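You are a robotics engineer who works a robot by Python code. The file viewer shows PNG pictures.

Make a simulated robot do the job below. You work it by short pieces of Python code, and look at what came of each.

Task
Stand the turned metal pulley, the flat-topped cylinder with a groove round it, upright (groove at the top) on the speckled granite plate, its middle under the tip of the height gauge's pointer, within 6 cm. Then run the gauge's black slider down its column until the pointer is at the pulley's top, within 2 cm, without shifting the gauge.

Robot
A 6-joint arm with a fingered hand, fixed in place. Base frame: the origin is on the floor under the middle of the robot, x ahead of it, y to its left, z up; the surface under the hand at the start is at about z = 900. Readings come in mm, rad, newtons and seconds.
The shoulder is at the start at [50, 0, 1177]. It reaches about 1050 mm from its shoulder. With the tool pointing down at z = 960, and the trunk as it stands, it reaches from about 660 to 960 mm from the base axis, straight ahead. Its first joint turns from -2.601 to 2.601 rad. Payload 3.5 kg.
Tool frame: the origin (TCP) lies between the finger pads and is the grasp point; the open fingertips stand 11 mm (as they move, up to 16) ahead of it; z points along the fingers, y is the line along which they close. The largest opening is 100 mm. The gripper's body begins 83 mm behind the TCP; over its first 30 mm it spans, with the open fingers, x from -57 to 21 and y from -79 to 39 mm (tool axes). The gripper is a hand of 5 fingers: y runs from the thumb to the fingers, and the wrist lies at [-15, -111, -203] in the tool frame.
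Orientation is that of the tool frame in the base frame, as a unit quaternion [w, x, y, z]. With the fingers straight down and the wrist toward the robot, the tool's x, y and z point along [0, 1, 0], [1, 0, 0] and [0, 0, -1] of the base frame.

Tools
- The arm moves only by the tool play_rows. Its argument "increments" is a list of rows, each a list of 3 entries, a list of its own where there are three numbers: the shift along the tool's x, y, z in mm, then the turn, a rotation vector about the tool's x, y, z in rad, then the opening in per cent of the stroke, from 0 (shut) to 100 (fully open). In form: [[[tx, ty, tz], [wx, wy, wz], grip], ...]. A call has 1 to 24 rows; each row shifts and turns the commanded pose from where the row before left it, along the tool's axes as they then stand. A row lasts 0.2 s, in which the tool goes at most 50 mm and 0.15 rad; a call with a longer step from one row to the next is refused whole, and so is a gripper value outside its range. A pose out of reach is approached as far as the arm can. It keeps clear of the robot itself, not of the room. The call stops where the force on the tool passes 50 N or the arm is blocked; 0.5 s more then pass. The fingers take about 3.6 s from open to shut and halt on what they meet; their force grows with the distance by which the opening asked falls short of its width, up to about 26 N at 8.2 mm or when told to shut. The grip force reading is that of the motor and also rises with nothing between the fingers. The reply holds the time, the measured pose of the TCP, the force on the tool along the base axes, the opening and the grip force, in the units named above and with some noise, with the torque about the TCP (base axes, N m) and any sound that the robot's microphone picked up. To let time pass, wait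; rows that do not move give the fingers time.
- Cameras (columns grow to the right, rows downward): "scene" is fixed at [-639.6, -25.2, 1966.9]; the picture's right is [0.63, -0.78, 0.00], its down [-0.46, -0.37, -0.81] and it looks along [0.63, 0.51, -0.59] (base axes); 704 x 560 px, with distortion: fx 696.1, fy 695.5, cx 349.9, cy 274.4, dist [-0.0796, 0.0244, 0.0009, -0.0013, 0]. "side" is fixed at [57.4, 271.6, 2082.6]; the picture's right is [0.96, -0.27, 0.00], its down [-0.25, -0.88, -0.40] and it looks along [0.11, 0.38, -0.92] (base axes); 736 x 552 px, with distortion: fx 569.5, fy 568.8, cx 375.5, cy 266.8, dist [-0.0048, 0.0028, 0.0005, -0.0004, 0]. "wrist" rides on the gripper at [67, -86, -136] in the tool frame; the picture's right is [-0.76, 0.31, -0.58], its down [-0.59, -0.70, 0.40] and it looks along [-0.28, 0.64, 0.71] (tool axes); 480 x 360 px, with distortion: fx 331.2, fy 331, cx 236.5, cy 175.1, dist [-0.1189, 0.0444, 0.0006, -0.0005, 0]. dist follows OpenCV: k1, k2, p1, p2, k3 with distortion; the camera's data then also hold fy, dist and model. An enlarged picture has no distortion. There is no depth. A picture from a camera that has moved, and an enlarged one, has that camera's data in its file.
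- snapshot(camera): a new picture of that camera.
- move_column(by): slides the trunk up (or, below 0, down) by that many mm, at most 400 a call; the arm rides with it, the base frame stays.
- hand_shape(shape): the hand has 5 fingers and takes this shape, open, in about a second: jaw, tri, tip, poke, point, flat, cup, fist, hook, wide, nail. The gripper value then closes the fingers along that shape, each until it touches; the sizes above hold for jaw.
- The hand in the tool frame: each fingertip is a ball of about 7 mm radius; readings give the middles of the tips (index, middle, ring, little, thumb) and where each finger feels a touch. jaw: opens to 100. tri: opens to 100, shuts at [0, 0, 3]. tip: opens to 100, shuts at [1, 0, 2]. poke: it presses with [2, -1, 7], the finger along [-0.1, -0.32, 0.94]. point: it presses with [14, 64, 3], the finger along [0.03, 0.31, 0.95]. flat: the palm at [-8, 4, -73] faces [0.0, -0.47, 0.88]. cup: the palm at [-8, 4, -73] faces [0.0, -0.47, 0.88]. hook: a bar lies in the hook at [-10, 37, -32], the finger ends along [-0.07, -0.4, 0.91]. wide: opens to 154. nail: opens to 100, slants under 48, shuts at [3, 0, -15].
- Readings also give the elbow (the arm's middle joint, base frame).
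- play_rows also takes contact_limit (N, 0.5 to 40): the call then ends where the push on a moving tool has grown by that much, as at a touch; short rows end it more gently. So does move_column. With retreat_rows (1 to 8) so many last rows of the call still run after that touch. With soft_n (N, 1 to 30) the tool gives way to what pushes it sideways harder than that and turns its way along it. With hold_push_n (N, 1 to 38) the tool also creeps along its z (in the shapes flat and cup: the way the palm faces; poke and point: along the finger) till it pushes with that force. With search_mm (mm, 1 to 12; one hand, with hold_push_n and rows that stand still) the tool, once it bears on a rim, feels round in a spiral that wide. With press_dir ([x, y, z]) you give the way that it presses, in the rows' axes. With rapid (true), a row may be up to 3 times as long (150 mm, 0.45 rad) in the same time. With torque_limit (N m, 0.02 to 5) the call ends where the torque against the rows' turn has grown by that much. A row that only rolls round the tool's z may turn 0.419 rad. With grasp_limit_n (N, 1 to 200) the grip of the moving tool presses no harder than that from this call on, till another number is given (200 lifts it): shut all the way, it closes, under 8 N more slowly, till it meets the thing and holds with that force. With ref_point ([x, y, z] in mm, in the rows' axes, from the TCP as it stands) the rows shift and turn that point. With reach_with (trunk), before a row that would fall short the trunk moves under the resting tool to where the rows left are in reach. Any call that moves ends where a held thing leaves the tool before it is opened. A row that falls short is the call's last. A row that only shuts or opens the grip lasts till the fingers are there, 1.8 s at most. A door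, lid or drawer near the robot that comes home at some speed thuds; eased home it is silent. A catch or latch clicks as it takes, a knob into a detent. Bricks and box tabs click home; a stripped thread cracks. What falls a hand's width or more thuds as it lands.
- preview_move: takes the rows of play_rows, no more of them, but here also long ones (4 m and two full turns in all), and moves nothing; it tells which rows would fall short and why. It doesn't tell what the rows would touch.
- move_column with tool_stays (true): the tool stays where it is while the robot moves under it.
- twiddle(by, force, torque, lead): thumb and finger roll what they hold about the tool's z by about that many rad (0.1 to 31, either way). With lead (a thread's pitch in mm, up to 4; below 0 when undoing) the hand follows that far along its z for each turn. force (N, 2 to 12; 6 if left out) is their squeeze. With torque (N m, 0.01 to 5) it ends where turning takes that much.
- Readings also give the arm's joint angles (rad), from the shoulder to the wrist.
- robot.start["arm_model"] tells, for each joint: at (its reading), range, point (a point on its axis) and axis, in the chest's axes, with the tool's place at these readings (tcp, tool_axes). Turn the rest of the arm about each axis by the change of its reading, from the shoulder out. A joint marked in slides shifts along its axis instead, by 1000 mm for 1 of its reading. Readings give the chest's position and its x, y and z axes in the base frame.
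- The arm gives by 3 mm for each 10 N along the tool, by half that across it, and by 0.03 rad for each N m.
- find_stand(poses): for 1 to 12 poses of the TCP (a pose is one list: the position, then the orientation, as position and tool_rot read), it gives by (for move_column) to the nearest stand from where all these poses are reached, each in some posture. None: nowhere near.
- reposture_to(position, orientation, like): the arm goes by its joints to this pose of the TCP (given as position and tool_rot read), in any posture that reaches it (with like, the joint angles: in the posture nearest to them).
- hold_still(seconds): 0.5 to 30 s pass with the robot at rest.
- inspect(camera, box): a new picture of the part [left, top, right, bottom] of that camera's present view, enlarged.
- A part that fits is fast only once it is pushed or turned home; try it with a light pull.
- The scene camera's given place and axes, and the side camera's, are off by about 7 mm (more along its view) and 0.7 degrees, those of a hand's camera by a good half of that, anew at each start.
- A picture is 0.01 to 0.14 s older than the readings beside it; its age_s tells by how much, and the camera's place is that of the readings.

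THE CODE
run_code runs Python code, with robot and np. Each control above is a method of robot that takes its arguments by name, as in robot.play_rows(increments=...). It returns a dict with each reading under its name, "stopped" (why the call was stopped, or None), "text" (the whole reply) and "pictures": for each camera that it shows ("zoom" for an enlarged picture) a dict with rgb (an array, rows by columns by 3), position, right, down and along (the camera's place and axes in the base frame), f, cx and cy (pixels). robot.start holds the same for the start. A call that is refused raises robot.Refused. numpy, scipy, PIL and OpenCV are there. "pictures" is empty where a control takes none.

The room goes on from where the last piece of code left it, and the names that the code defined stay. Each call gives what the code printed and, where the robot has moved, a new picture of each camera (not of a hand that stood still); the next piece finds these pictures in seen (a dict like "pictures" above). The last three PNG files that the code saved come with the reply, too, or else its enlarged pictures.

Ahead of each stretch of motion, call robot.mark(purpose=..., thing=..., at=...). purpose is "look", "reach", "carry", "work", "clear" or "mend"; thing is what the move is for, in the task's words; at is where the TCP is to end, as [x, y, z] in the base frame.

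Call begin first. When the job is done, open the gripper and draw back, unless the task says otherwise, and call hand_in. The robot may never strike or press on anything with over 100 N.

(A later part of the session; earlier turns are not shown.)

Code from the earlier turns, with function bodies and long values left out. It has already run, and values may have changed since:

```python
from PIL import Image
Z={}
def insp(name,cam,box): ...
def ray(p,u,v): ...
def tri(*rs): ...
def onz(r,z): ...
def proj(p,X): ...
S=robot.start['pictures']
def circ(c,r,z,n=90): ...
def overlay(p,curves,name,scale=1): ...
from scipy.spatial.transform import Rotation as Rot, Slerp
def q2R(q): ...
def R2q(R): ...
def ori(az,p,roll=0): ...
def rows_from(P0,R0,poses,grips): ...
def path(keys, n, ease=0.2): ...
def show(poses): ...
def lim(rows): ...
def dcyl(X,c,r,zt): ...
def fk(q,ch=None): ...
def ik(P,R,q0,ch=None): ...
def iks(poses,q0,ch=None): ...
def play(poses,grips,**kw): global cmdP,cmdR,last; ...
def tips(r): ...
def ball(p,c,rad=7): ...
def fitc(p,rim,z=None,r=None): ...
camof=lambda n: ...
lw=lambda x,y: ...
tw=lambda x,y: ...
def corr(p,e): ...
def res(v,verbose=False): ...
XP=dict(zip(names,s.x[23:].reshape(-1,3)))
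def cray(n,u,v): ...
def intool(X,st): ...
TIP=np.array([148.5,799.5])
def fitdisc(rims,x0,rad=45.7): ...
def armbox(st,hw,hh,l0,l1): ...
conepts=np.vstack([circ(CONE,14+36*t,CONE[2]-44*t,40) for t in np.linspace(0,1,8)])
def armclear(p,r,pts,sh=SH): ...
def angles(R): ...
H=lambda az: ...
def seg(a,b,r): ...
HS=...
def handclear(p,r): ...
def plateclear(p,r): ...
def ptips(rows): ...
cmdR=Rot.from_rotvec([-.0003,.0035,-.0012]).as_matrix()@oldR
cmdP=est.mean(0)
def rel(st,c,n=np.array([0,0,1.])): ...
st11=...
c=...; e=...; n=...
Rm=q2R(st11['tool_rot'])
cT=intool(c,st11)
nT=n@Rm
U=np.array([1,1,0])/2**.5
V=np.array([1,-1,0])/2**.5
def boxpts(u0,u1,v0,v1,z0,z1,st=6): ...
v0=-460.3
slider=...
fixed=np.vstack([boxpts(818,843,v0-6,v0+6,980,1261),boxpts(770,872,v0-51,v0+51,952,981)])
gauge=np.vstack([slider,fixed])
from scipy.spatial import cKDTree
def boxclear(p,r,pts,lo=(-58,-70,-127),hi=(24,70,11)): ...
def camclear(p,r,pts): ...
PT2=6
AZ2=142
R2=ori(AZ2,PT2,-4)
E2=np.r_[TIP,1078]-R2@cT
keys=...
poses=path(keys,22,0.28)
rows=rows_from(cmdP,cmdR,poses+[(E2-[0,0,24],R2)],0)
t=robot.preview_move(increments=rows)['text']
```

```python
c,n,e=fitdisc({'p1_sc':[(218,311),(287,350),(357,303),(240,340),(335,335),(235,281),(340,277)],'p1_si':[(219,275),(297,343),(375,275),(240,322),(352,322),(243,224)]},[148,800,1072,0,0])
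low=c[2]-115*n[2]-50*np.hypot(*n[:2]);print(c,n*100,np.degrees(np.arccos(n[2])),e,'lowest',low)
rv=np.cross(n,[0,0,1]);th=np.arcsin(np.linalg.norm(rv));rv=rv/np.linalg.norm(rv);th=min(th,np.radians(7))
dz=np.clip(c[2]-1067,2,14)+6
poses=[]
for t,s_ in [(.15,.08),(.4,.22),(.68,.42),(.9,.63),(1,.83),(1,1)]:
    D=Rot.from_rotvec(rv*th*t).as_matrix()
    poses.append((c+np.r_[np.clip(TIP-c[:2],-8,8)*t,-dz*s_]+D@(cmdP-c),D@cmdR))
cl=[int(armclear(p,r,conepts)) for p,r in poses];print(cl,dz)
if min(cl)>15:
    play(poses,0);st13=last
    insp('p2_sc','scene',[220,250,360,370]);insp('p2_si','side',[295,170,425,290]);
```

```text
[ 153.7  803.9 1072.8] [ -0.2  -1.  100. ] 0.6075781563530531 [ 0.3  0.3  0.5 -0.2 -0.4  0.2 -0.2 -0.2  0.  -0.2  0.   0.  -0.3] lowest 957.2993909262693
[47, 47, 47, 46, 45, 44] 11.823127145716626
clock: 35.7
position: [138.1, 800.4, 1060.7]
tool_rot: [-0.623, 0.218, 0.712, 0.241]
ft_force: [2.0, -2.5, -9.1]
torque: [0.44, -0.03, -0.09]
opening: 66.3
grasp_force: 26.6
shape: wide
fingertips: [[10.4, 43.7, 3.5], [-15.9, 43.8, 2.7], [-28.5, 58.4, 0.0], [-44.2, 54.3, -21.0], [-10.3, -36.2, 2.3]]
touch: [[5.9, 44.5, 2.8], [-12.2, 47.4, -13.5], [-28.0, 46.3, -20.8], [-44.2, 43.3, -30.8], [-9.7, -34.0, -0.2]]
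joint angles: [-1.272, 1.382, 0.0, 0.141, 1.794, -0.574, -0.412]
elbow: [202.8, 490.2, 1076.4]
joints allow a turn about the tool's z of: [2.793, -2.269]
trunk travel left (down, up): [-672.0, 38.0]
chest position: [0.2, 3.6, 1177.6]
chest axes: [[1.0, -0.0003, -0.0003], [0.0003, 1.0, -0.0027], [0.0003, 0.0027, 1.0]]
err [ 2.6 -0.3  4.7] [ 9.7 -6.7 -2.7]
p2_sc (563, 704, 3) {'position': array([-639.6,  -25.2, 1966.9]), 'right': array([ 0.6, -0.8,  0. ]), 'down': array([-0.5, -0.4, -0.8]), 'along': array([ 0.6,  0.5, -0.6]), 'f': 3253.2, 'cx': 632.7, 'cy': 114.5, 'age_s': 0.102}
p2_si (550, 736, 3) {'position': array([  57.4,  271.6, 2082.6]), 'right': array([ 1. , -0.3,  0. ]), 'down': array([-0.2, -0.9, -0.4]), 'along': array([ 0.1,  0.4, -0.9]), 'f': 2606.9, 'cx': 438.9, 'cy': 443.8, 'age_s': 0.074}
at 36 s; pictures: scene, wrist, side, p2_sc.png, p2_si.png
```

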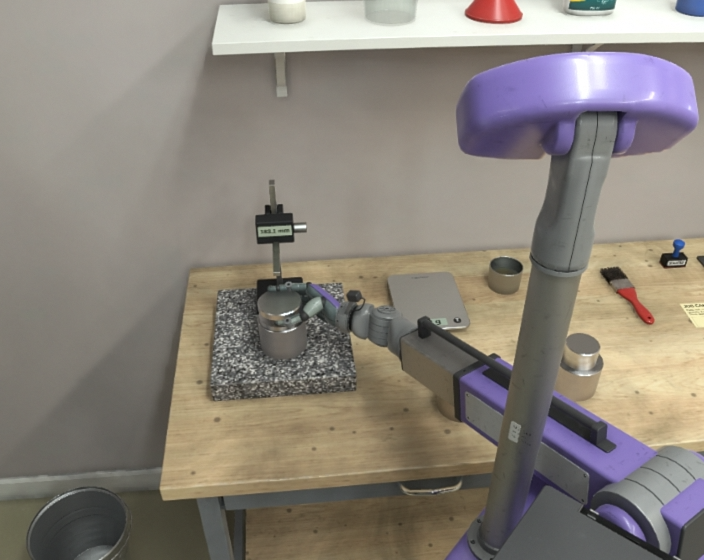

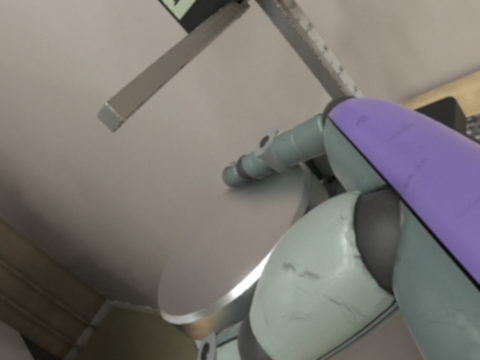

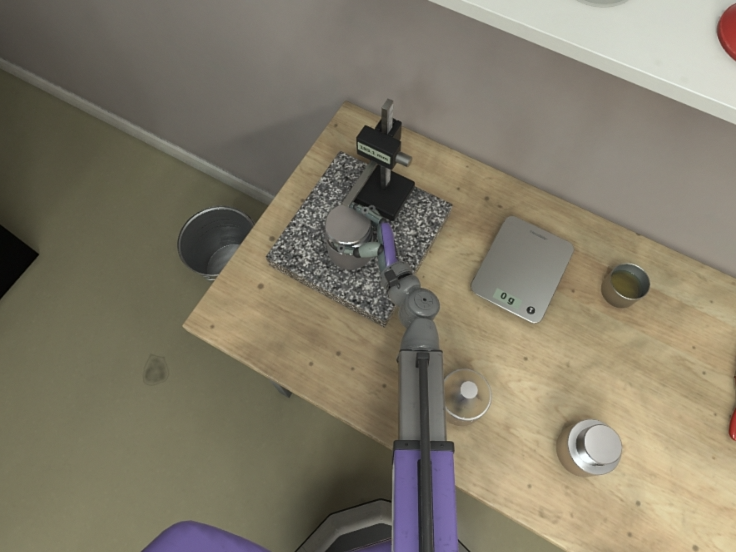

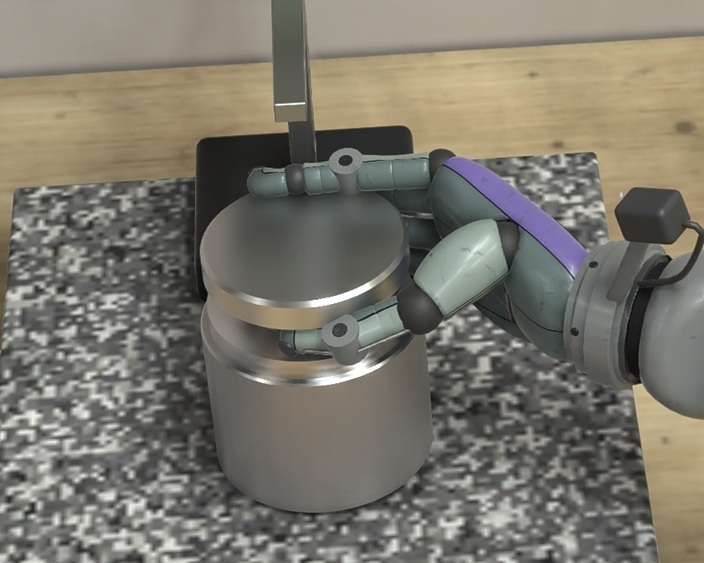

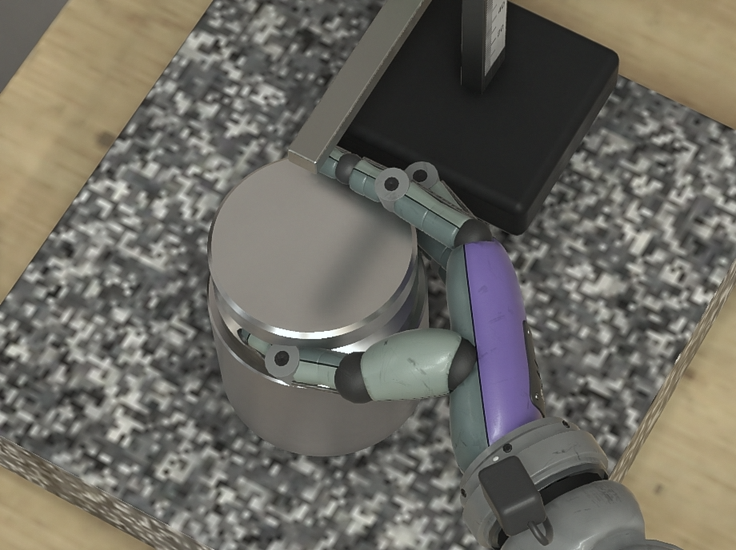

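```python
P0=cmdP.copy()
play([(P0-[0,0,2.5],cmdR),(P0-[0,0,5],cmdR)],0)
if last['ft_force'][2]>-7:
    robot.mark(purpose='clear',thing='turned metal pulley',at=(cmdP-np.r_[85*H(AZ2),-25]).tolist())
    play([(cmdP,cmdR)],90);st14=last
insp('p3_sc','scene',[220,250,360,370]);insp('p3_si','side',[295,170,425,290]);
```

```text
clock: 36.5
position: [138.1, 798.9, 1057.7]
tool_rot: [-0.622, 0.216, 0.712, 0.245]
ft_force: [3.8, -5.9, 2.7]
torque: [0.5, -0.33, -0.2]
opening: 65.9
grasp_force: 26.0
shape: wide
fingertips: [[12.2, 44.8, 2.3], [-15.7, 44.4, 3.5], [-28.1, 57.9, -0.3], [-44.2, 54.3, -21.0], [-7.9, -36.2, 2.0]]
touch: [[7.1, 44.5, 2.7], [-9.2, 47.4, -14.3], [-27.1, 45.4, -20.8], -, [-6.9, -32.8, 0.3]]
joint angles: [-1.272, 1.375, 0.0, 0.143, 1.812, -0.574, -0.436]
elbow: [201.1, 492.7, 1070.7]
joints allow a turn about the tool's z of: [2.793, -2.094]
trunk travel left (down, up): [-672.0, 38.0]
chest position: [-0.3, 1.3, 1177.3]
chest axes: [[1.0, -0.0001, -0.0001], [0.0001, 1.0, -0.0013], [0.0001, 0.0013, 1.0]]
err [ 2.6 -1.8  6.7] [ 17.5 -10.8  -5.4]
clock: 38.9
position: [137.6, 799.3, 1059.8]
tool_rot: [-0.619, 0.214, 0.714, 0.247]
ft_force: [0.5, -0.3, 0.2]
mean force: [-0.34, -0.7, -5.96]
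torque: [0.02, 0.01, -0.03]
opening: 138.0
grasp_force: 0.0
shape: wide
fingertips: [[6.7, 75.2, -13.5], [-11.1, 77.4, -9.5], [-26.5, 77.0, -11.6], [-45.7, 71.3, -34.6], [0.0, -78.4, -8.9]]
joint angles: [-1.271, 1.381, 0.0, 0.141, 1.808, -0.574, -0.438]
elbow: [200.3, 488.2, 1077.1]
joints allow a turn about the tool's z of: [0.0, -2.269]
trunk travel left (down, up): [-672.0, 38.0]
chest position: [0.7, 2.0, 1177.7]
chest axes: [[1.0, 0.0, 0.0002], [0.0, 1.0, -0.0022], [-0.0002, 0.0022, 1.0]]
err [ 2.1 -1.4  8.8] [ 20.6 -19.4  -5.6]
p3_sc (563, 704, 3) {'position': array([-639.6,  -25.2, 1966.9]), 'right': array([ 0.6, -0.8,  0. ]), 'down': array([-0.5, -0.4, -0.8]), 'along': array([ 0.6,  0.5, -0.6]), 'f': 3253.2, 'cx': 632.7, 'cy': 114.5, 'age_s': 0.11}
p3_si (550, 736, 3) {'position': array([  57.4,  271.6, 2082.6]), 'right': array([ 1. , -0.3,  0. ]), 'down': array([-0.2, -0.9, -0.4]), 'along': array([ 0.1,  0.4, -0.9]), 'f': 2606.9, 'cx': 438.9, 'cy': 443.8, 'age_s': 0.082}
at 39 s; pictures: scene, wrist, side, p3_sc.png, p3_si.png
```

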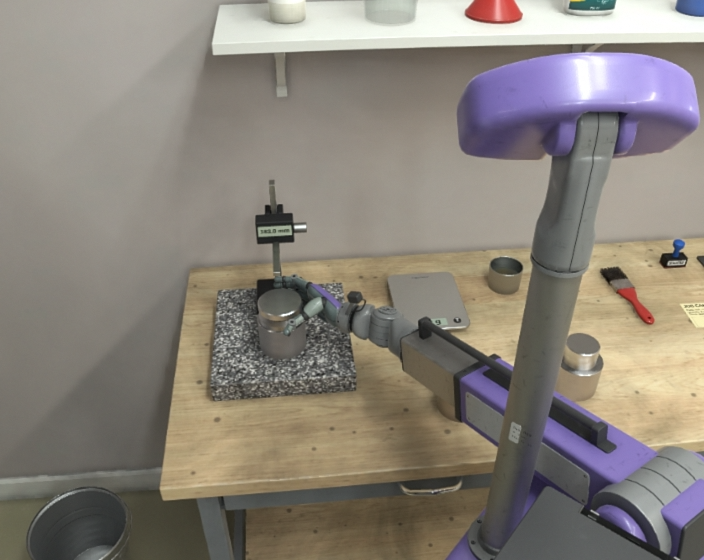

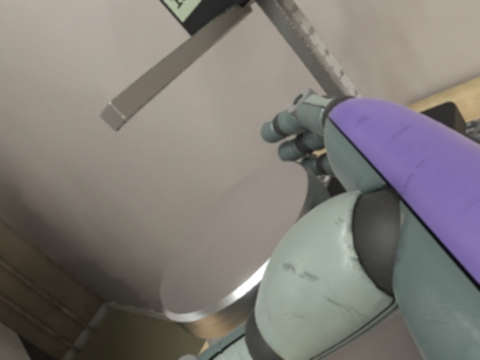

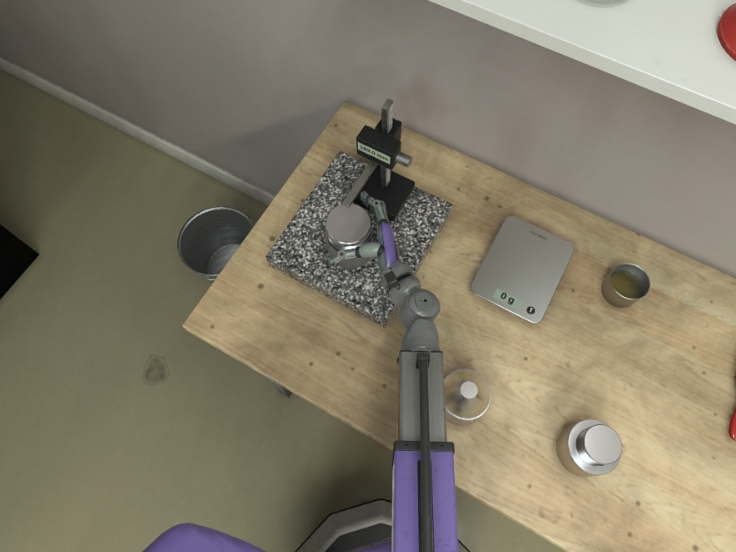

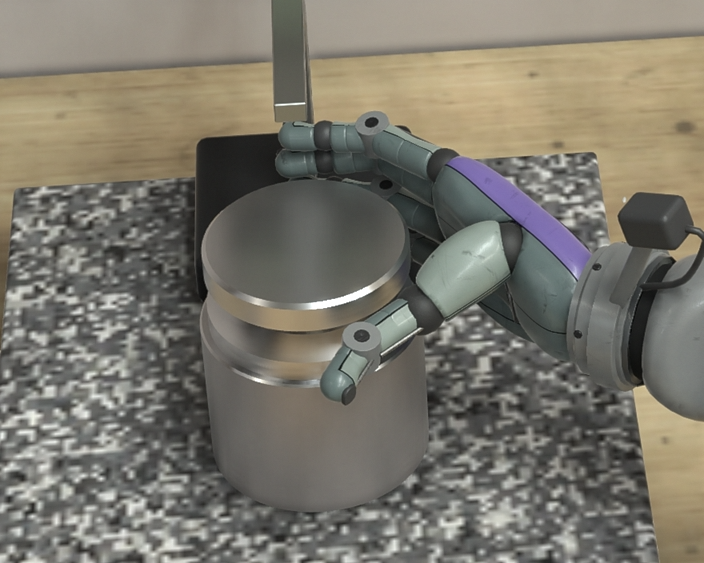

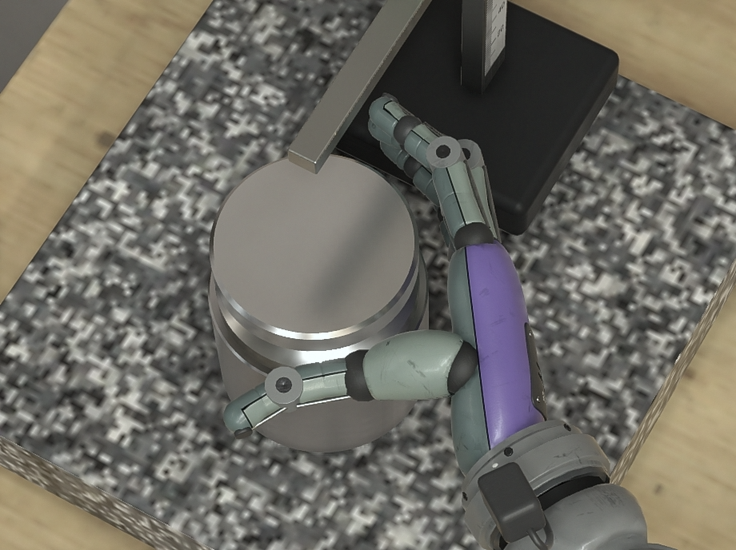

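```python
c,n,e=fitdisc({'p3_sc':[(201,250),(305,310),(411,240),(232,293),(380,288),(232,202),(375,197),(305,180)],'p3_si':[(211,246),(315,339),(419,246),(241,311),(388,311),(243,178),(385,178)]},[148,800,1068,0,0])
print(c,n*100,e,'off tip',c[:2]-TIP);PUL=c[:2].copy();PTOP=c[2]
def handclear(p,r):
    X=p+HS[:,:3]@r.T
    return min(min(dcyl(x[None],PUL,46,1068),dcyl(x[None],PUL,50,1026))-s for x,s in zip(X,HS[:,3]))
GT=cKDTree(gauge)
def gclear(p,r): return (GT.query(p+HS[:,:3]@r.T)[0]-HS[:,3]).min()
uv=lambda u,v,z:u*U+v*V+np.array([0,0,z])
A0=angles(cmdR);print(A0,cmdP@U,cmdP@V)
B=uv(672,-388,1125)
poses=path([[*cmdP,*A0],[*uv(664,-420,1072),141,11,-6],[*B,138,26,-10]],8,0.3)
print([(int(armclear(p,r,conepts)),int(handclear(p,r)),int(gclear(p,r))) for p,r in poses])
rows=rows_from(cmdP,cmdR,poses,90);t=robot.preview_move(increments=rows)['text'];print(lim(rows),t)
if t.startswith('every') and min(handclear(p,r) for p,r in poses)>2 and min(gclear(p,r) for p,r in poses)>20:
    robot.mark(purpose='clear',thing='turned metal pulley',at=B.tolist())
    play(poses,90)
    robot.mark(purpose='reach',thing="gauge's black slider",at=uv(797,-447,1200).tolist())
    st15=robot.hand_shape(shape='poke');print(st15['text'])
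    insp('k1_sc','scene',[230,190,400,350]);insp('k1_si','side',[310,120,470,290]);
```

```text
[ 150.   798.4 1066.8] [ 2.1 -2.7 99.9] [ 0.3  0.1  0.9  0.1 -0.1 -0.2 -0.6  0.7 -0.3 -0.1 -0.  -0.4 -0.3 -0.
 -0.7] off tip [ 1.5 -1.1]
(np.float64(142.05931402241643), np.float64(6.2525306502009235), np.float64(-3.4442139736124515)) 662.0156809144759 -470.4031487120202
[(39, 10, 34), (33, 14, 40), (36, 25, 51), (51, 39, 49), (71, 51, 43), (94, 64, 39), (113, 72, 37), (121, 75, 35)]
(np.float64(21.725606468895016), np.float64(0.07484738947884007)) every row is in reach
fingertips at the last pose, as now bent (base frame): [[253.0, 801.0, 1149.0], [259.0, 802.0, 1132.0], [267.0, 798.0, 1119.0], [287.0, 777.0, 1112.0], [160.0, 683.0, 1117.0]]
clock: 41.0
position: [200.7, 749.5, 1125.6]
tool_rot: [-0.475, 0.232, 0.817, 0.23]
ft_force: [-0.3, 0.4, 0.1]
torque: [0.0, 0.02, -0.02]
opening: 138.5
grasp_force: 0.1
shape: wide
fingertips: [[7.6, 75.0, -13.0], [-11.1, 77.4, -9.5], [-26.5, 77.0, -11.6], [-45.7, 71.3, -34.6], [0.0, -78.4, -8.9]]
joint angles: [-1.171, 1.585, 0.0, 0.103, 1.103, -0.637, -0.023]
elbow: [240.8, 445.5, 1183.7]
joints allow a turn about the tool's z of: [2.967, -2.967]
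trunk travel left (down, up): [-672.0, 38.0]
chest position: [0.8, 1.9, 1177.7]
chest axes: [[1.0, 0.0, 0.0001], [0.0, 1.0, -0.0021], [-0.0001, 0.0021, 1.0]]
err [-0.1 -0.   0.6] [-3.5 -3.6  5.3]
clock: 42.6
position: [200.6, 749.4, 1125.8]
tool_rot: [-0.476, 0.232, 0.816, 0.231]
ft_force: [0.5, 0.2, -0.1]
torque: [0.0, 0.02, -0.03]
opening: 0.0
grasp_force: 0.0
shape: poke
fingertips: [[2.0, 4.1, 0.5], [-9.4, -10.7, -28.7], [-25.4, -13.4, -32.6], [-36.8, -14.0, -40.9], [12.5, 0.9, -34.9]]
joint angles: [-1.171, 1.585, 0.0, 0.103, 1.105, -0.637, -0.024]
elbow: [236.5, 442.1, 1185.9]
trunk travel left (down, up): [-672.0, 38.0]
chest position: [0.8, 1.8, 1177.7]
chest axes: [[1.0, 0.0, 0.0001], [0.0, 1.0, -0.0021], [-0.0001, 0.0021, 1.0]]
k1_sc (563, 704, 3) {'position': array([-639.6,  -25.2, 1966.9]), 'right': array([ 0.6, -0.8,  0. ]), 'down': array([-0.5, -0.4, -0.8]), 'along': array([ 0.6,  0.5, -0.6]), 'f': 2439.9, 'cx': 474.7, 'cy': 297.2, 'age_s': 0.061}
k1_si (550, 736, 3) {'position': array([  57.4,  271.6, 2082.6]), 'right': array([ 1. , -0.3,  0. ]), 'down': array([-0.2, -0.9, -0.4]), 'along': array([ 0.1,  0.4, -0.9]), 'f': 1839.1, 'cx': 320.9, 'cy': 475.2, 'age_s': 0.099}
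at 43 s; pictures: scene, wrist, side, k1_sc.png, k1_si.png
```

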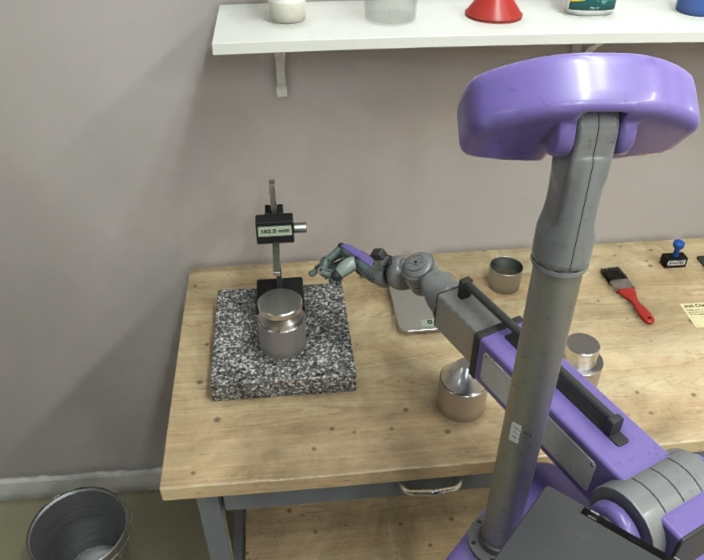

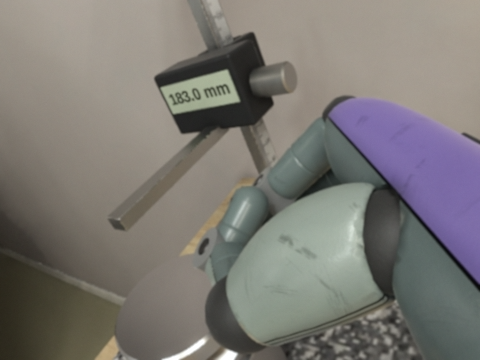

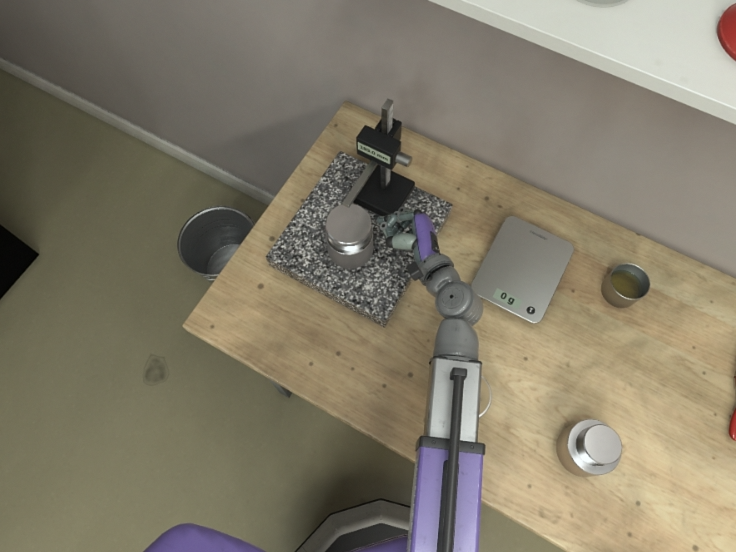

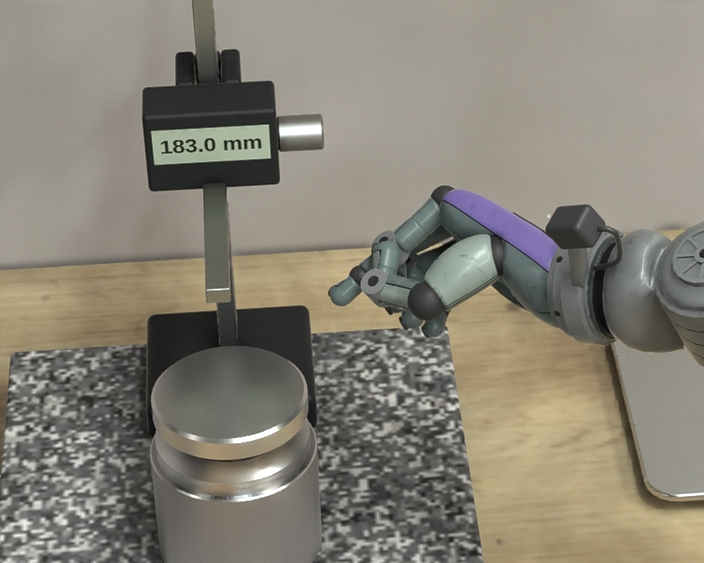

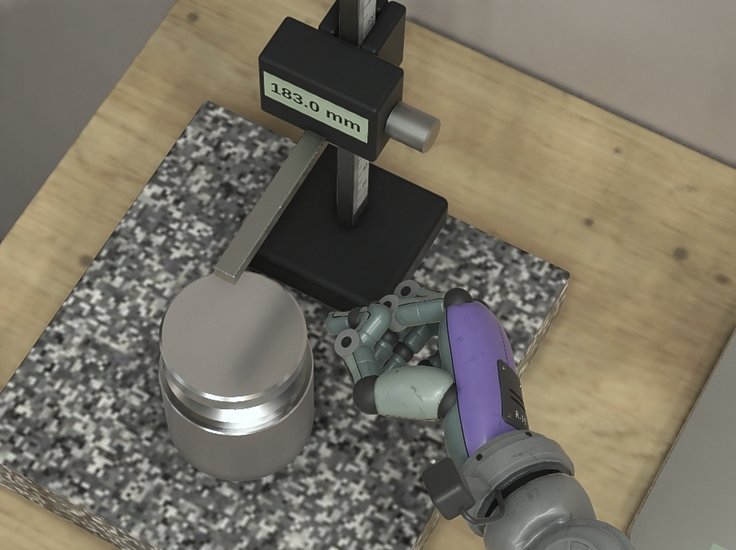

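```python
HS=np.array(seg((2,4,0),(6,19,-40),8)+seg((6,19,-40),(8,30,-80),10)+seg((12,1,-35),(12,-17,-19),9)+seg((12,-17,-19),(5,-42,-40),11)+seg((5,-42,-40),(3,-29,-95),14)+seg((-9,-11,-29),(-11,26,-36),10)+seg((-11,26,-36),(-11,31,-80),10)+seg((-25,-13,-33),(-28,22,-40),10)+seg((-28,22,-40),(-30,28,-83),10)+seg((-37,-14,-41),(-45,12,-52),10)+seg((-45,12,-52),(-47,20,-88),11)+seg((8,22,-88),(8,-30,-120),17)+seg((-18,22,-90),(-15,-30,-122),18)+seg((-42,15,-92),(-40,-35,-122),16))
FT=np.array([2,4,.5])
Rp=Rot.from_rotvec(V*np.radians(23)).as_matrix()@ori(135,76)
fd=Rp@np.array([-.1,-.32,.94]);print('finger u,v,z',np.array([fd@U,fd@V,fd[2]])*100)
Hov=uv(797,-449,1192.5+7+12)-Rp@FT
def bez(P,R0,R1,n,ease=.3):
    P=np.array(P);t=(np.arange(n)+.5)/n;v=np.minimum(1,np.minimum(t,1-t)/ease+0.15);cs=np.cumsum(v)/v.sum()
    s=np.linspace(0,1,300)[:,None];D=(1-s)**3*P[0]+3*s*(1-s)**2*P[1]+3*s*s*(1-s)*P[2]+s**3*P[3]
    L=np.r_[0,np.cumsum(np.linalg.norm(np.diff(D,axis=0),axis=1))];rv=Rot.from_matrix(R0.T@R1).as_rotvec()
    return [(np.array([np.interp(k*L[-1],L,D[:,i]) for i in range(3)]),R0@Rot.from_rotvec(rv*k).as_matrix()) for k in cs]
poses=bez([cmdP,cmdP+uv(10,0,70),Hov+uv(-45,20,40),Hov],cmdR,Rp,11)
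print([(int(handclear(p,r)),int(gclear(p,r))) for p,r in poses]);show(poses[-1:])
FX=cKDTree(fixed);print('column clearance in the press',[int((FX.query(Hov-[0,0,d]+HS[:,:3]@Rp.T)[0]-HS[:,3]).min()) for d in range(0,90,10)])
rows=rows_from(cmdP,cmdR,poses,0);print(lim(rows))
t=robot.preview_move(increments=rows_from(cmdP,cmdR,poses+[(Hov-[0,0,85],Rp)],0))['text'];print(t)
if t.startswith('every') and lim(rows)[1]<.15 and min(gclear(p,r) for p,r in poses)>8:
    robot.mark(purpose='reach',thing="gauge's black slider",at=Hov.tolist())
    play(poses,0);st16=last
    insp('k2_sc','scene',[220,160,350,280]);insp('k2_si','side',[320,90,450,200]);
```

```text
finger u,v,z [  7.1 -13.  -98.7]
[(61, 55), (74, 54), (91, 55), (109, 59), (125, 63), (139, 49), (150, 37), (157, 27), (159, 20), (153, 13), (150, 10)]
[ 244.9  877.  1209.9] wrist [ 164.3  706.3 1344.5] ext 735 bend 0.83
column clearance in the press [13, 13, 13, 13, 14, 13, 13, 14, 13]
(np.float64(22.049134789451664), np.float64(0.10902888781379062))
every row is in reach
fingertips at the last pose, as now bent (base frame): [[247.0, 882.0, 1127.0], [243.0, 852.0, 1145.0], [253.0, 839.0, 1143.0], [260.0, 827.0, 1148.0], [233.0, 870.0, 1160.0]]
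clock: 45.3
position: [244.2, 875.5, 1209.6]
tool_rot: [-0.031, 0.348, 0.908, 0.23]
ft_force: [0.1, -0.7, -0.6]
torque: [-0.01, 0.0, 0.0]
opening: 0.0
grasp_force: 0.0
shape: poke
fingertips: [[3.7, 1.9, 0.5], [-9.6, -11.2, -31.9], [-23.0, -17.5, -41.3], [-34.3, -16.3, -47.7], [6.8, -3.2, -38.3]]
joint angles: [-1.412, 1.805, 0.0, 0.251, -0.492, -0.826, 0.801]
elbow: [147.0, 604.7, 1324.8]
joints allow a turn about the tool's z of: [0.873, -1.745]
trunk travel left (down, up): [-672.0, 38.0]
chest position: [0.6, 2.3, 1177.7]
chest axes: [[1.0, 0.0, 0.0003], [0.0, 1.0, -0.0025], [-0.0003, 0.0025, 1.0]]
err [-0.7 -1.5 -0.3] [ 0.2 -8.4  1.5]
k2_sc (563, 704, 3) {'position': array([-639.6,  -25.2, 1966.9]), 'right': array([ 0.6, -0.8,  0. ]), 'down': array([-0.5, -0.4, -0.8]), 'along': array([ 0.6,  0.5, -0.6]), 'f': 3246.4, 'cx': 655.9, 'cy': 536.8, 'age_s': 0.085}
k2_si (550, 736, 3) {'position': array([  57.4,  271.6, 2082.6]), 'right': array([ 1. , -0.3,  0. ]), 'down': array([-0.2, -0.9, -0.4]), 'along': array([ 0.1,  0.4, -0.9]), 'f': 2841.4, 'cx': 320.3, 'cy': 884.0, 'age_s': 0.123}
at 45 s; pictures: scene, wrist, side, k2_sc.png, k2_si.png
```

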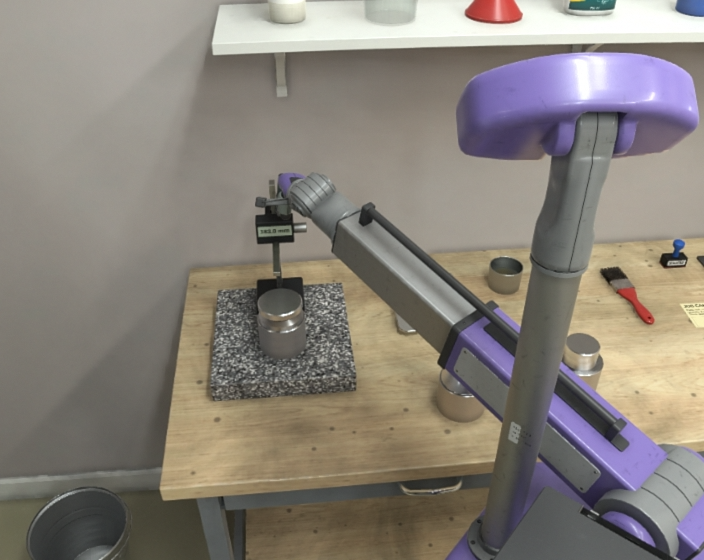

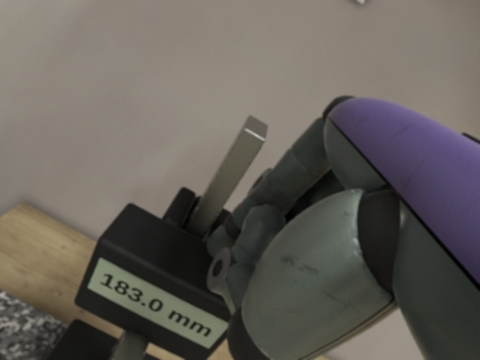

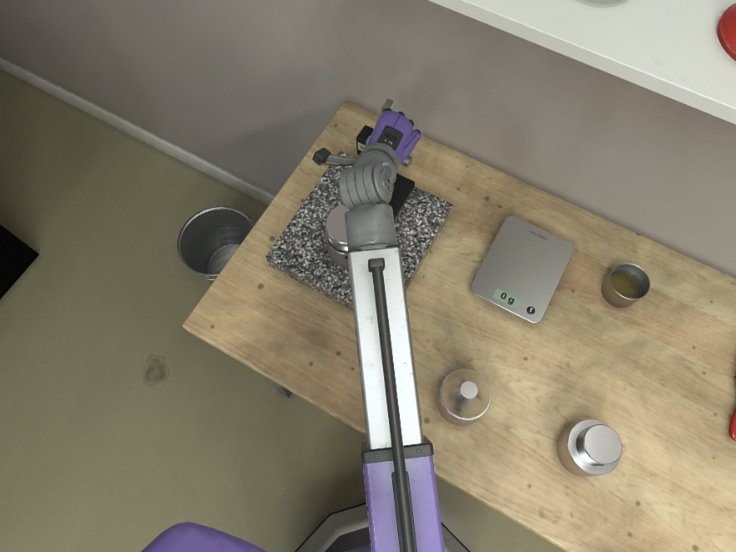

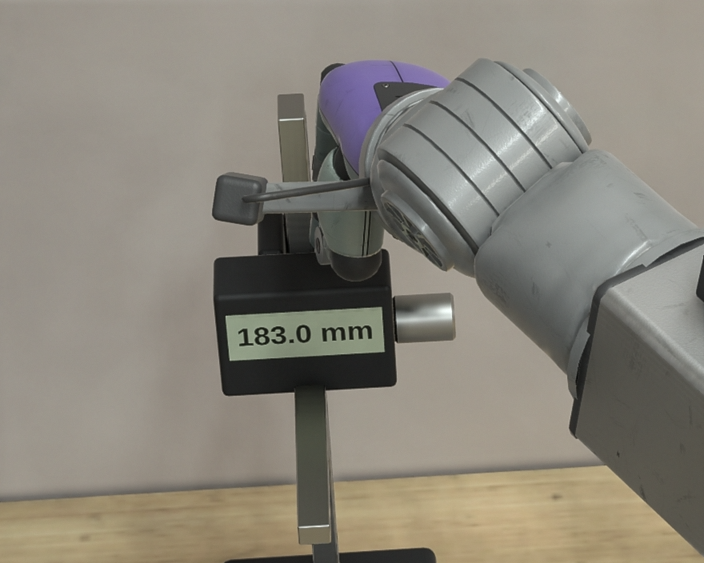

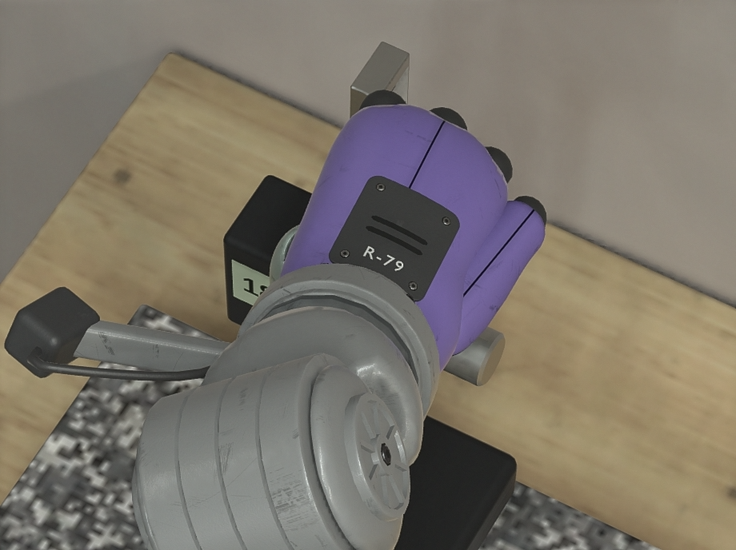

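```python
P0=cmdP.copy()
robot.mark(purpose='work',thing="gauge's black slider",at=(P0-[0,0,80]).tolist())
play([(P0-[0,0,d],cmdR) for d in np.r_[4,8,12,16,np.arange(21,67,5)]],0,contact_limit=18);st17=last
insp('k3_sc','scene',[200,170,370,330]);
```

```text
clock: 48.6
position: [244.1, 875.3, 1144.5]
tool_rot: [-0.031, 0.348, 0.908, 0.231]
ft_force: [1.2, 1.0, 3.0]
torque: [0.04, 0.0, 0.0]
opening: 0.0
grasp_force: 0.1
shape: poke
fingertips: [[3.0, 3.5, 0.6], [-9.6, -11.2, -31.9], [-23.0, -17.5, -41.3], [-34.3, -16.3, -47.7], [6.8, -3.2, -38.3]]
touch: [[-1.7, 3.8, 6.7], -, -, -, -]
joint angles: [-1.41, 1.714, 0.0, 0.239, -0.538, -0.745, 0.862]
elbow: [147.6, 603.5, 1263.6]
joints allow a turn about the tool's z of: [1.047, -1.745]
trunk travel left (down, up): [-672.0, 38.0]
chest position: [0.5, 2.0, 1177.7]
chest axes: [[1.0, 0.0, 0.0003], [0.0, 1.0, -0.0022], [-0.0003, 0.0022, 1.0]]
err [-0.8 -1.7  0.6] [ 2.  -9.1  1.5]
k3_sc (563, 704, 3) {'position': array([-639.6,  -25.2, 1966.9]), 'right': array([ 0.6, -0.8,  0. ]), 'down': array([-0.5, -0.4, -0.8]), 'along': array([ 0.6,  0.5, -0.6]), 'f': 2436.1, 'cx': 580.1, 'cy': 367.7, 'age_s': 0.106}
at 49 s; pictures: scene, wrist, side, k3_sc.png
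```

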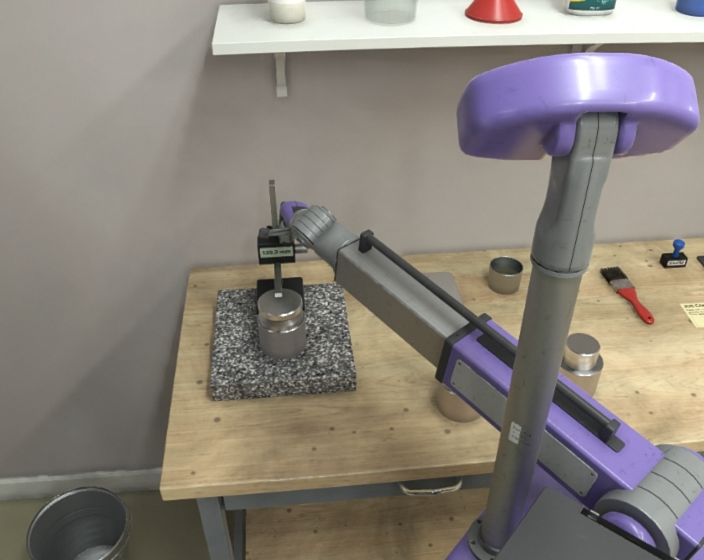

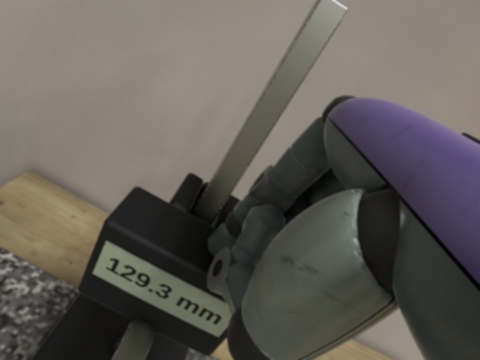

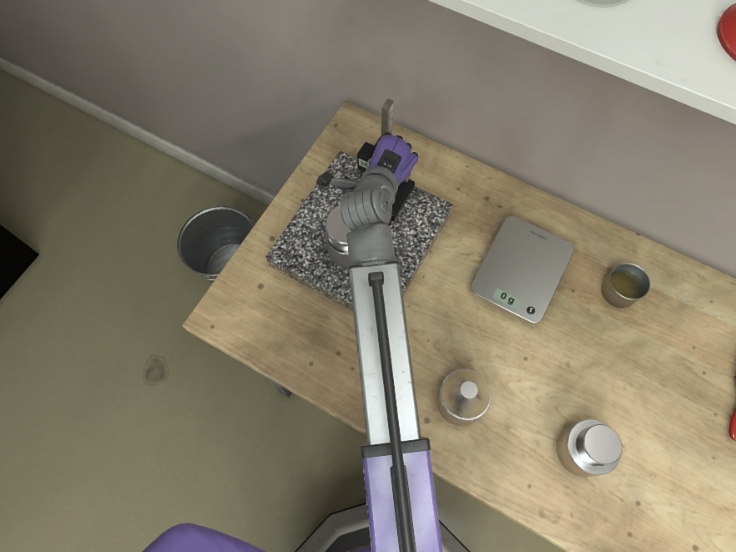

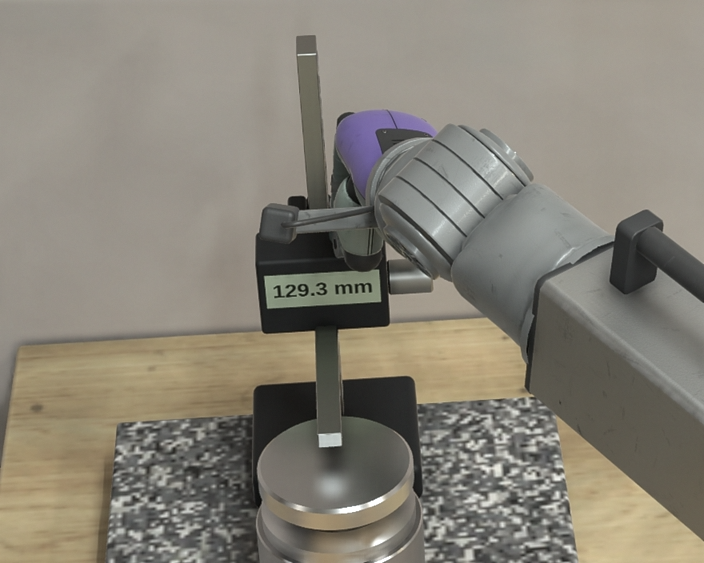

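```python
P0=cmdP.copy()
play([(P0-[0,0,d],cmdR) for d in (3.5,7,10,12,13.3)],0,contact_limit=5);st18=last
insp('k4_sc','scene',[225,230,335,340]);
```

```text
clock: 50.1
position: [245.3, 875.6, 1132.5]
tool_rot: [-0.032, 0.348, 0.908, 0.231]
ft_force: [0.8, -1.1, 7.3]
torque: [0.03, 0.04, -0.03]
opening: 0.0
grasp_force: 0.0
shape: poke
fingertips: [[2.6, -1.2, -1.5], [-9.6, -11.2, -31.9], [-23.0, -17.5, -41.3], [-34.3, -16.3, -47.7], [7.0, -4.3, -39.8]]
touch: [[-1.0, 0.6, 6.1], -, -, -, -]
joint angles: [-1.41, 1.698, 0.0, 0.237, -0.546, -0.731, 0.874]
elbow: [147.1, 603.5, 1256.1]
joints allow a turn about the tool's z of: [1.047, -1.745]
trunk travel left (down, up): [-672.0, 38.0]
chest position: [0.5, 1.5, 1177.8]
chest axes: [[1.0, -0.0001, 0.0003], [0.0001, 1.0, -0.0018], [-0.0003, 0.0018, 1.0]]
err [ 0.4 -1.4  1.9] [ 2.7 -7.3  1.9]
k4_sc (563, 704, 3) {'position': array([-639.6,  -25.2, 1966.9]), 'right': array([ 0.6, -0.8,  0. ]), 'down': array([-0.5, -0.4, -0.8]), 'along': array([ 0.6,  0.5, -0.6]), 'f': 3553.7, 'cx': 709.6, 'cy': 227.3, 'age_s': 0.068}
at 50 s; pictures: scene, wrist, side, k4_sc.png
```

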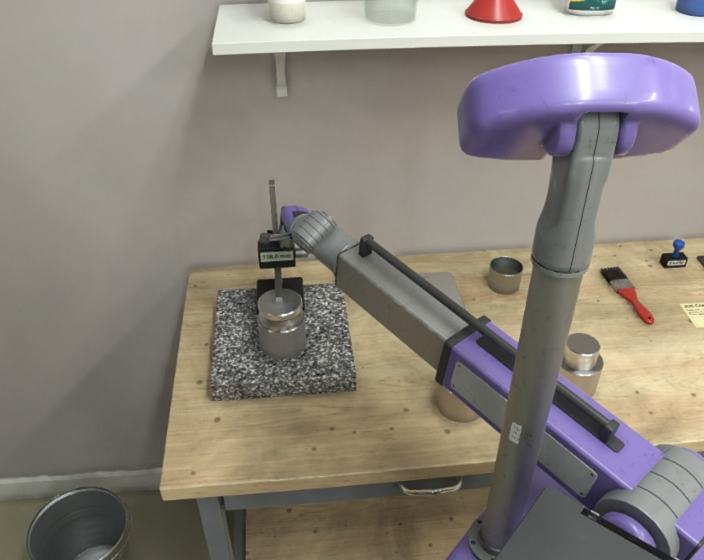

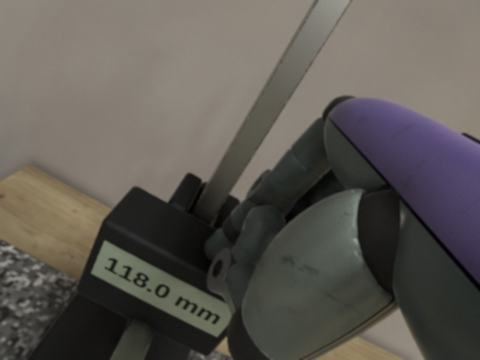

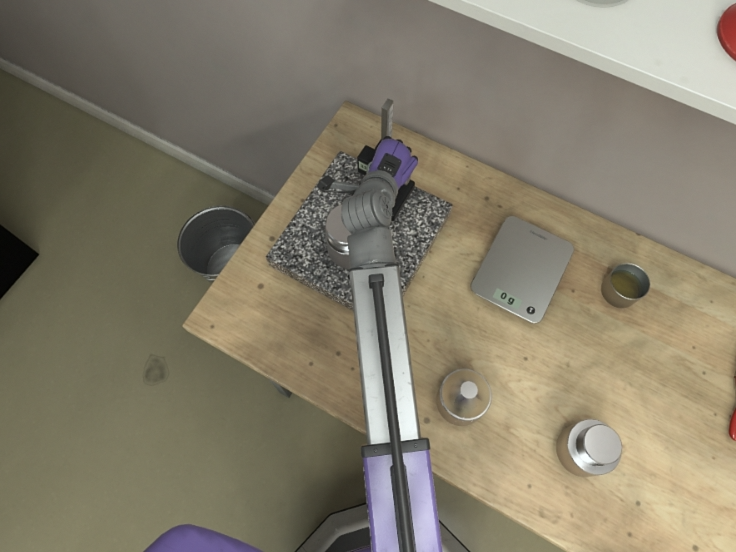

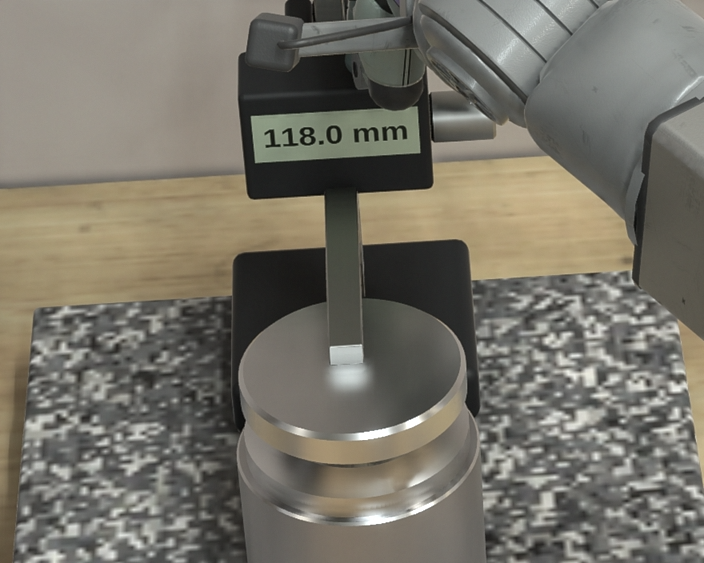

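```python
End=uv(690,-290,1270)
Re=Rot.from_rotvec(V*np.radians(18)).as_matrix()@ori(130,72)
poses=bez([cmdP,cmdP+uv(-4,0,70),End+uv(50,-90,-20),End],cmdR,Re,10)
print([int((FX.query(p+HS[:,:3]@r.T)[0]-HS[:,3]).min()) for p,r in poses])
rows=rows_from(cmdP,cmdR,poses,0);t=robot.preview_move(increments=rows)['text'];print(lim(rows),t)
if t.startswith('every'):
    robot.mark(purpose='clear',thing="gauge's black slider",at=End.tolist())
    play(poses,0);print(robot.hand_shape(shape='jaw')['text'])
    a=insp('f_sc','scene',[200,170,370,330]);b=insp('f_si','side',[320,90,460,230]);insp('f2_si','side',[295,170,425,290])
    d=[np.abs(robot.snapshot(camera=k)['pictures'][k]['rgb'].astype(int)-S[k]['rgb'])[:550].clip(0,85).astype(np.uint8)*3 for k in ('scene','side')]
    Image.fromarray(np.hstack(d)).save('diff.png')
    Image.fromarray(np.hstack([(a['rgb'][:550]//2+Z['sc_g']['rgb'][:550]//2),(b['rgb']//2+Z['si_g']['rgb']//2)])).save('blend.png')
```

```text
[14, 19, 33, 55, 80, 108, 137, 167, 187, 197]
(np.float64(31.779423857828757), np.float64(0.0177043668080025)) every row is in reach
fingertips at the last pose, as now bent (base frame): [[279.0, 694.0, 1271.0], [279.0, 665.0, 1292.0], [285.0, 649.0, 1294.0], [293.0, 639.0, 1297.0], [274.0, 678.0, 1306.0]]
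clock: 52.5
position: [280.8, 694.3, 1270.3]
tool_rot: [-0.087, 0.388, 0.893, 0.211]
ft_force: [0.4, 0.3, -0.2]
torque: [-0.02, -0.02, 0.0]
opening: 0.0
grasp_force: 0.1
shape: poke
fingertips: [[3.0, 0.8, 1.1], [-9.6, -11.2, -31.9], [-23.0, -17.5, -41.3], [-34.3, -16.3, -47.7], [7.0, -4.3, -39.8]]
joint angles: [-1.276, 1.979, 0.0, 0.115, -0.262, -0.995, 0.668]
elbow: [182.7, 435.1, 1373.0]
joints allow a turn about the tool's z of: [1.745, -2.793]
trunk travel left (down, up): [-672.0, 38.0]
chest position: [0.7, 1.7, 1177.7]
chest axes: [[1.0, 0.0, 0.0002], [0.0, 1.0, -0.0019], [-0.0002, 0.0019, 1.0]]
err [-2.   1.3  0.3] [ 0.8 -1.4  2.5]
clock: 53.4
position: [280.8, 694.6, 1269.9]
tool_rot: [-0.086, 0.387, 0.893, 0.211]
ft_force: [-0.5, 0.6, 0.8]
torque: [-0.02, 0.03, -0.02]
opening: 95.3
grasp_force: 0.1
shape: jaw
fingertips: [[6.1, 51.8, 1.1], [-11.1, 48.6, 4.5], [-26.7, 52.1, 2.1], [-44.1, 44.1, -15.9], [0.2, -56.1, 4.1]]
joint angles: [-1.276, 1.979, 0.0, 0.115, -0.262, -0.997, 0.668]
elbow: [179.9, 434.2, 1374.2]
trunk travel left (down, up): [-672.0, 38.0]
chest position: [0.7, 1.8, 1177.7]
chest axes: [[1.0, 0.0, 0.0002], [0.0, 1.0, -0.002], [-0.0002, 0.002, 1.0]]
f_sc (563, 704, 3) {'position': array([-639.6,  -25.2, 1966.9]), 'right': array([ 0.6, -0.8,  0. ]), 'down': array([-0.5, -0.4, -0.8]), 'along': array([ 0.6,  0.5, -0.6]), 'f': 2436.1, 'cx': 580.1, 'cy': 367.7, 'age_s': 0.072}
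f_si (550, 736, 3) {'position': array([  57.4,  271.6, 2082.6]), 'right': array([ 1. , -0.3,  0. ]), 'down': array([-0.2, -0.9, -0.4]), 'along': array([ 0.1,  0.4, -0.9]), 'f': 2233.6, 'cx': 310.9, 'cy': 694.9, 'age_s': 0.111}
f2_si (550, 736, 3) {'position': array([  57.4,  271.6, 2082.6]), 'right': array([ 1. , -0.3,  0. ]), 'down': array([-0.2, -0.9, -0.4]), 'along': array([ 0.1,  0.4, -0.9]), 'f': 2606.9, 'cx': 438.9, 'cy': 443.8, 'age_s': 0.111}
at 53 s; pictures: scene, wrist, side, f2_si.png, diff.png, blend.png
```

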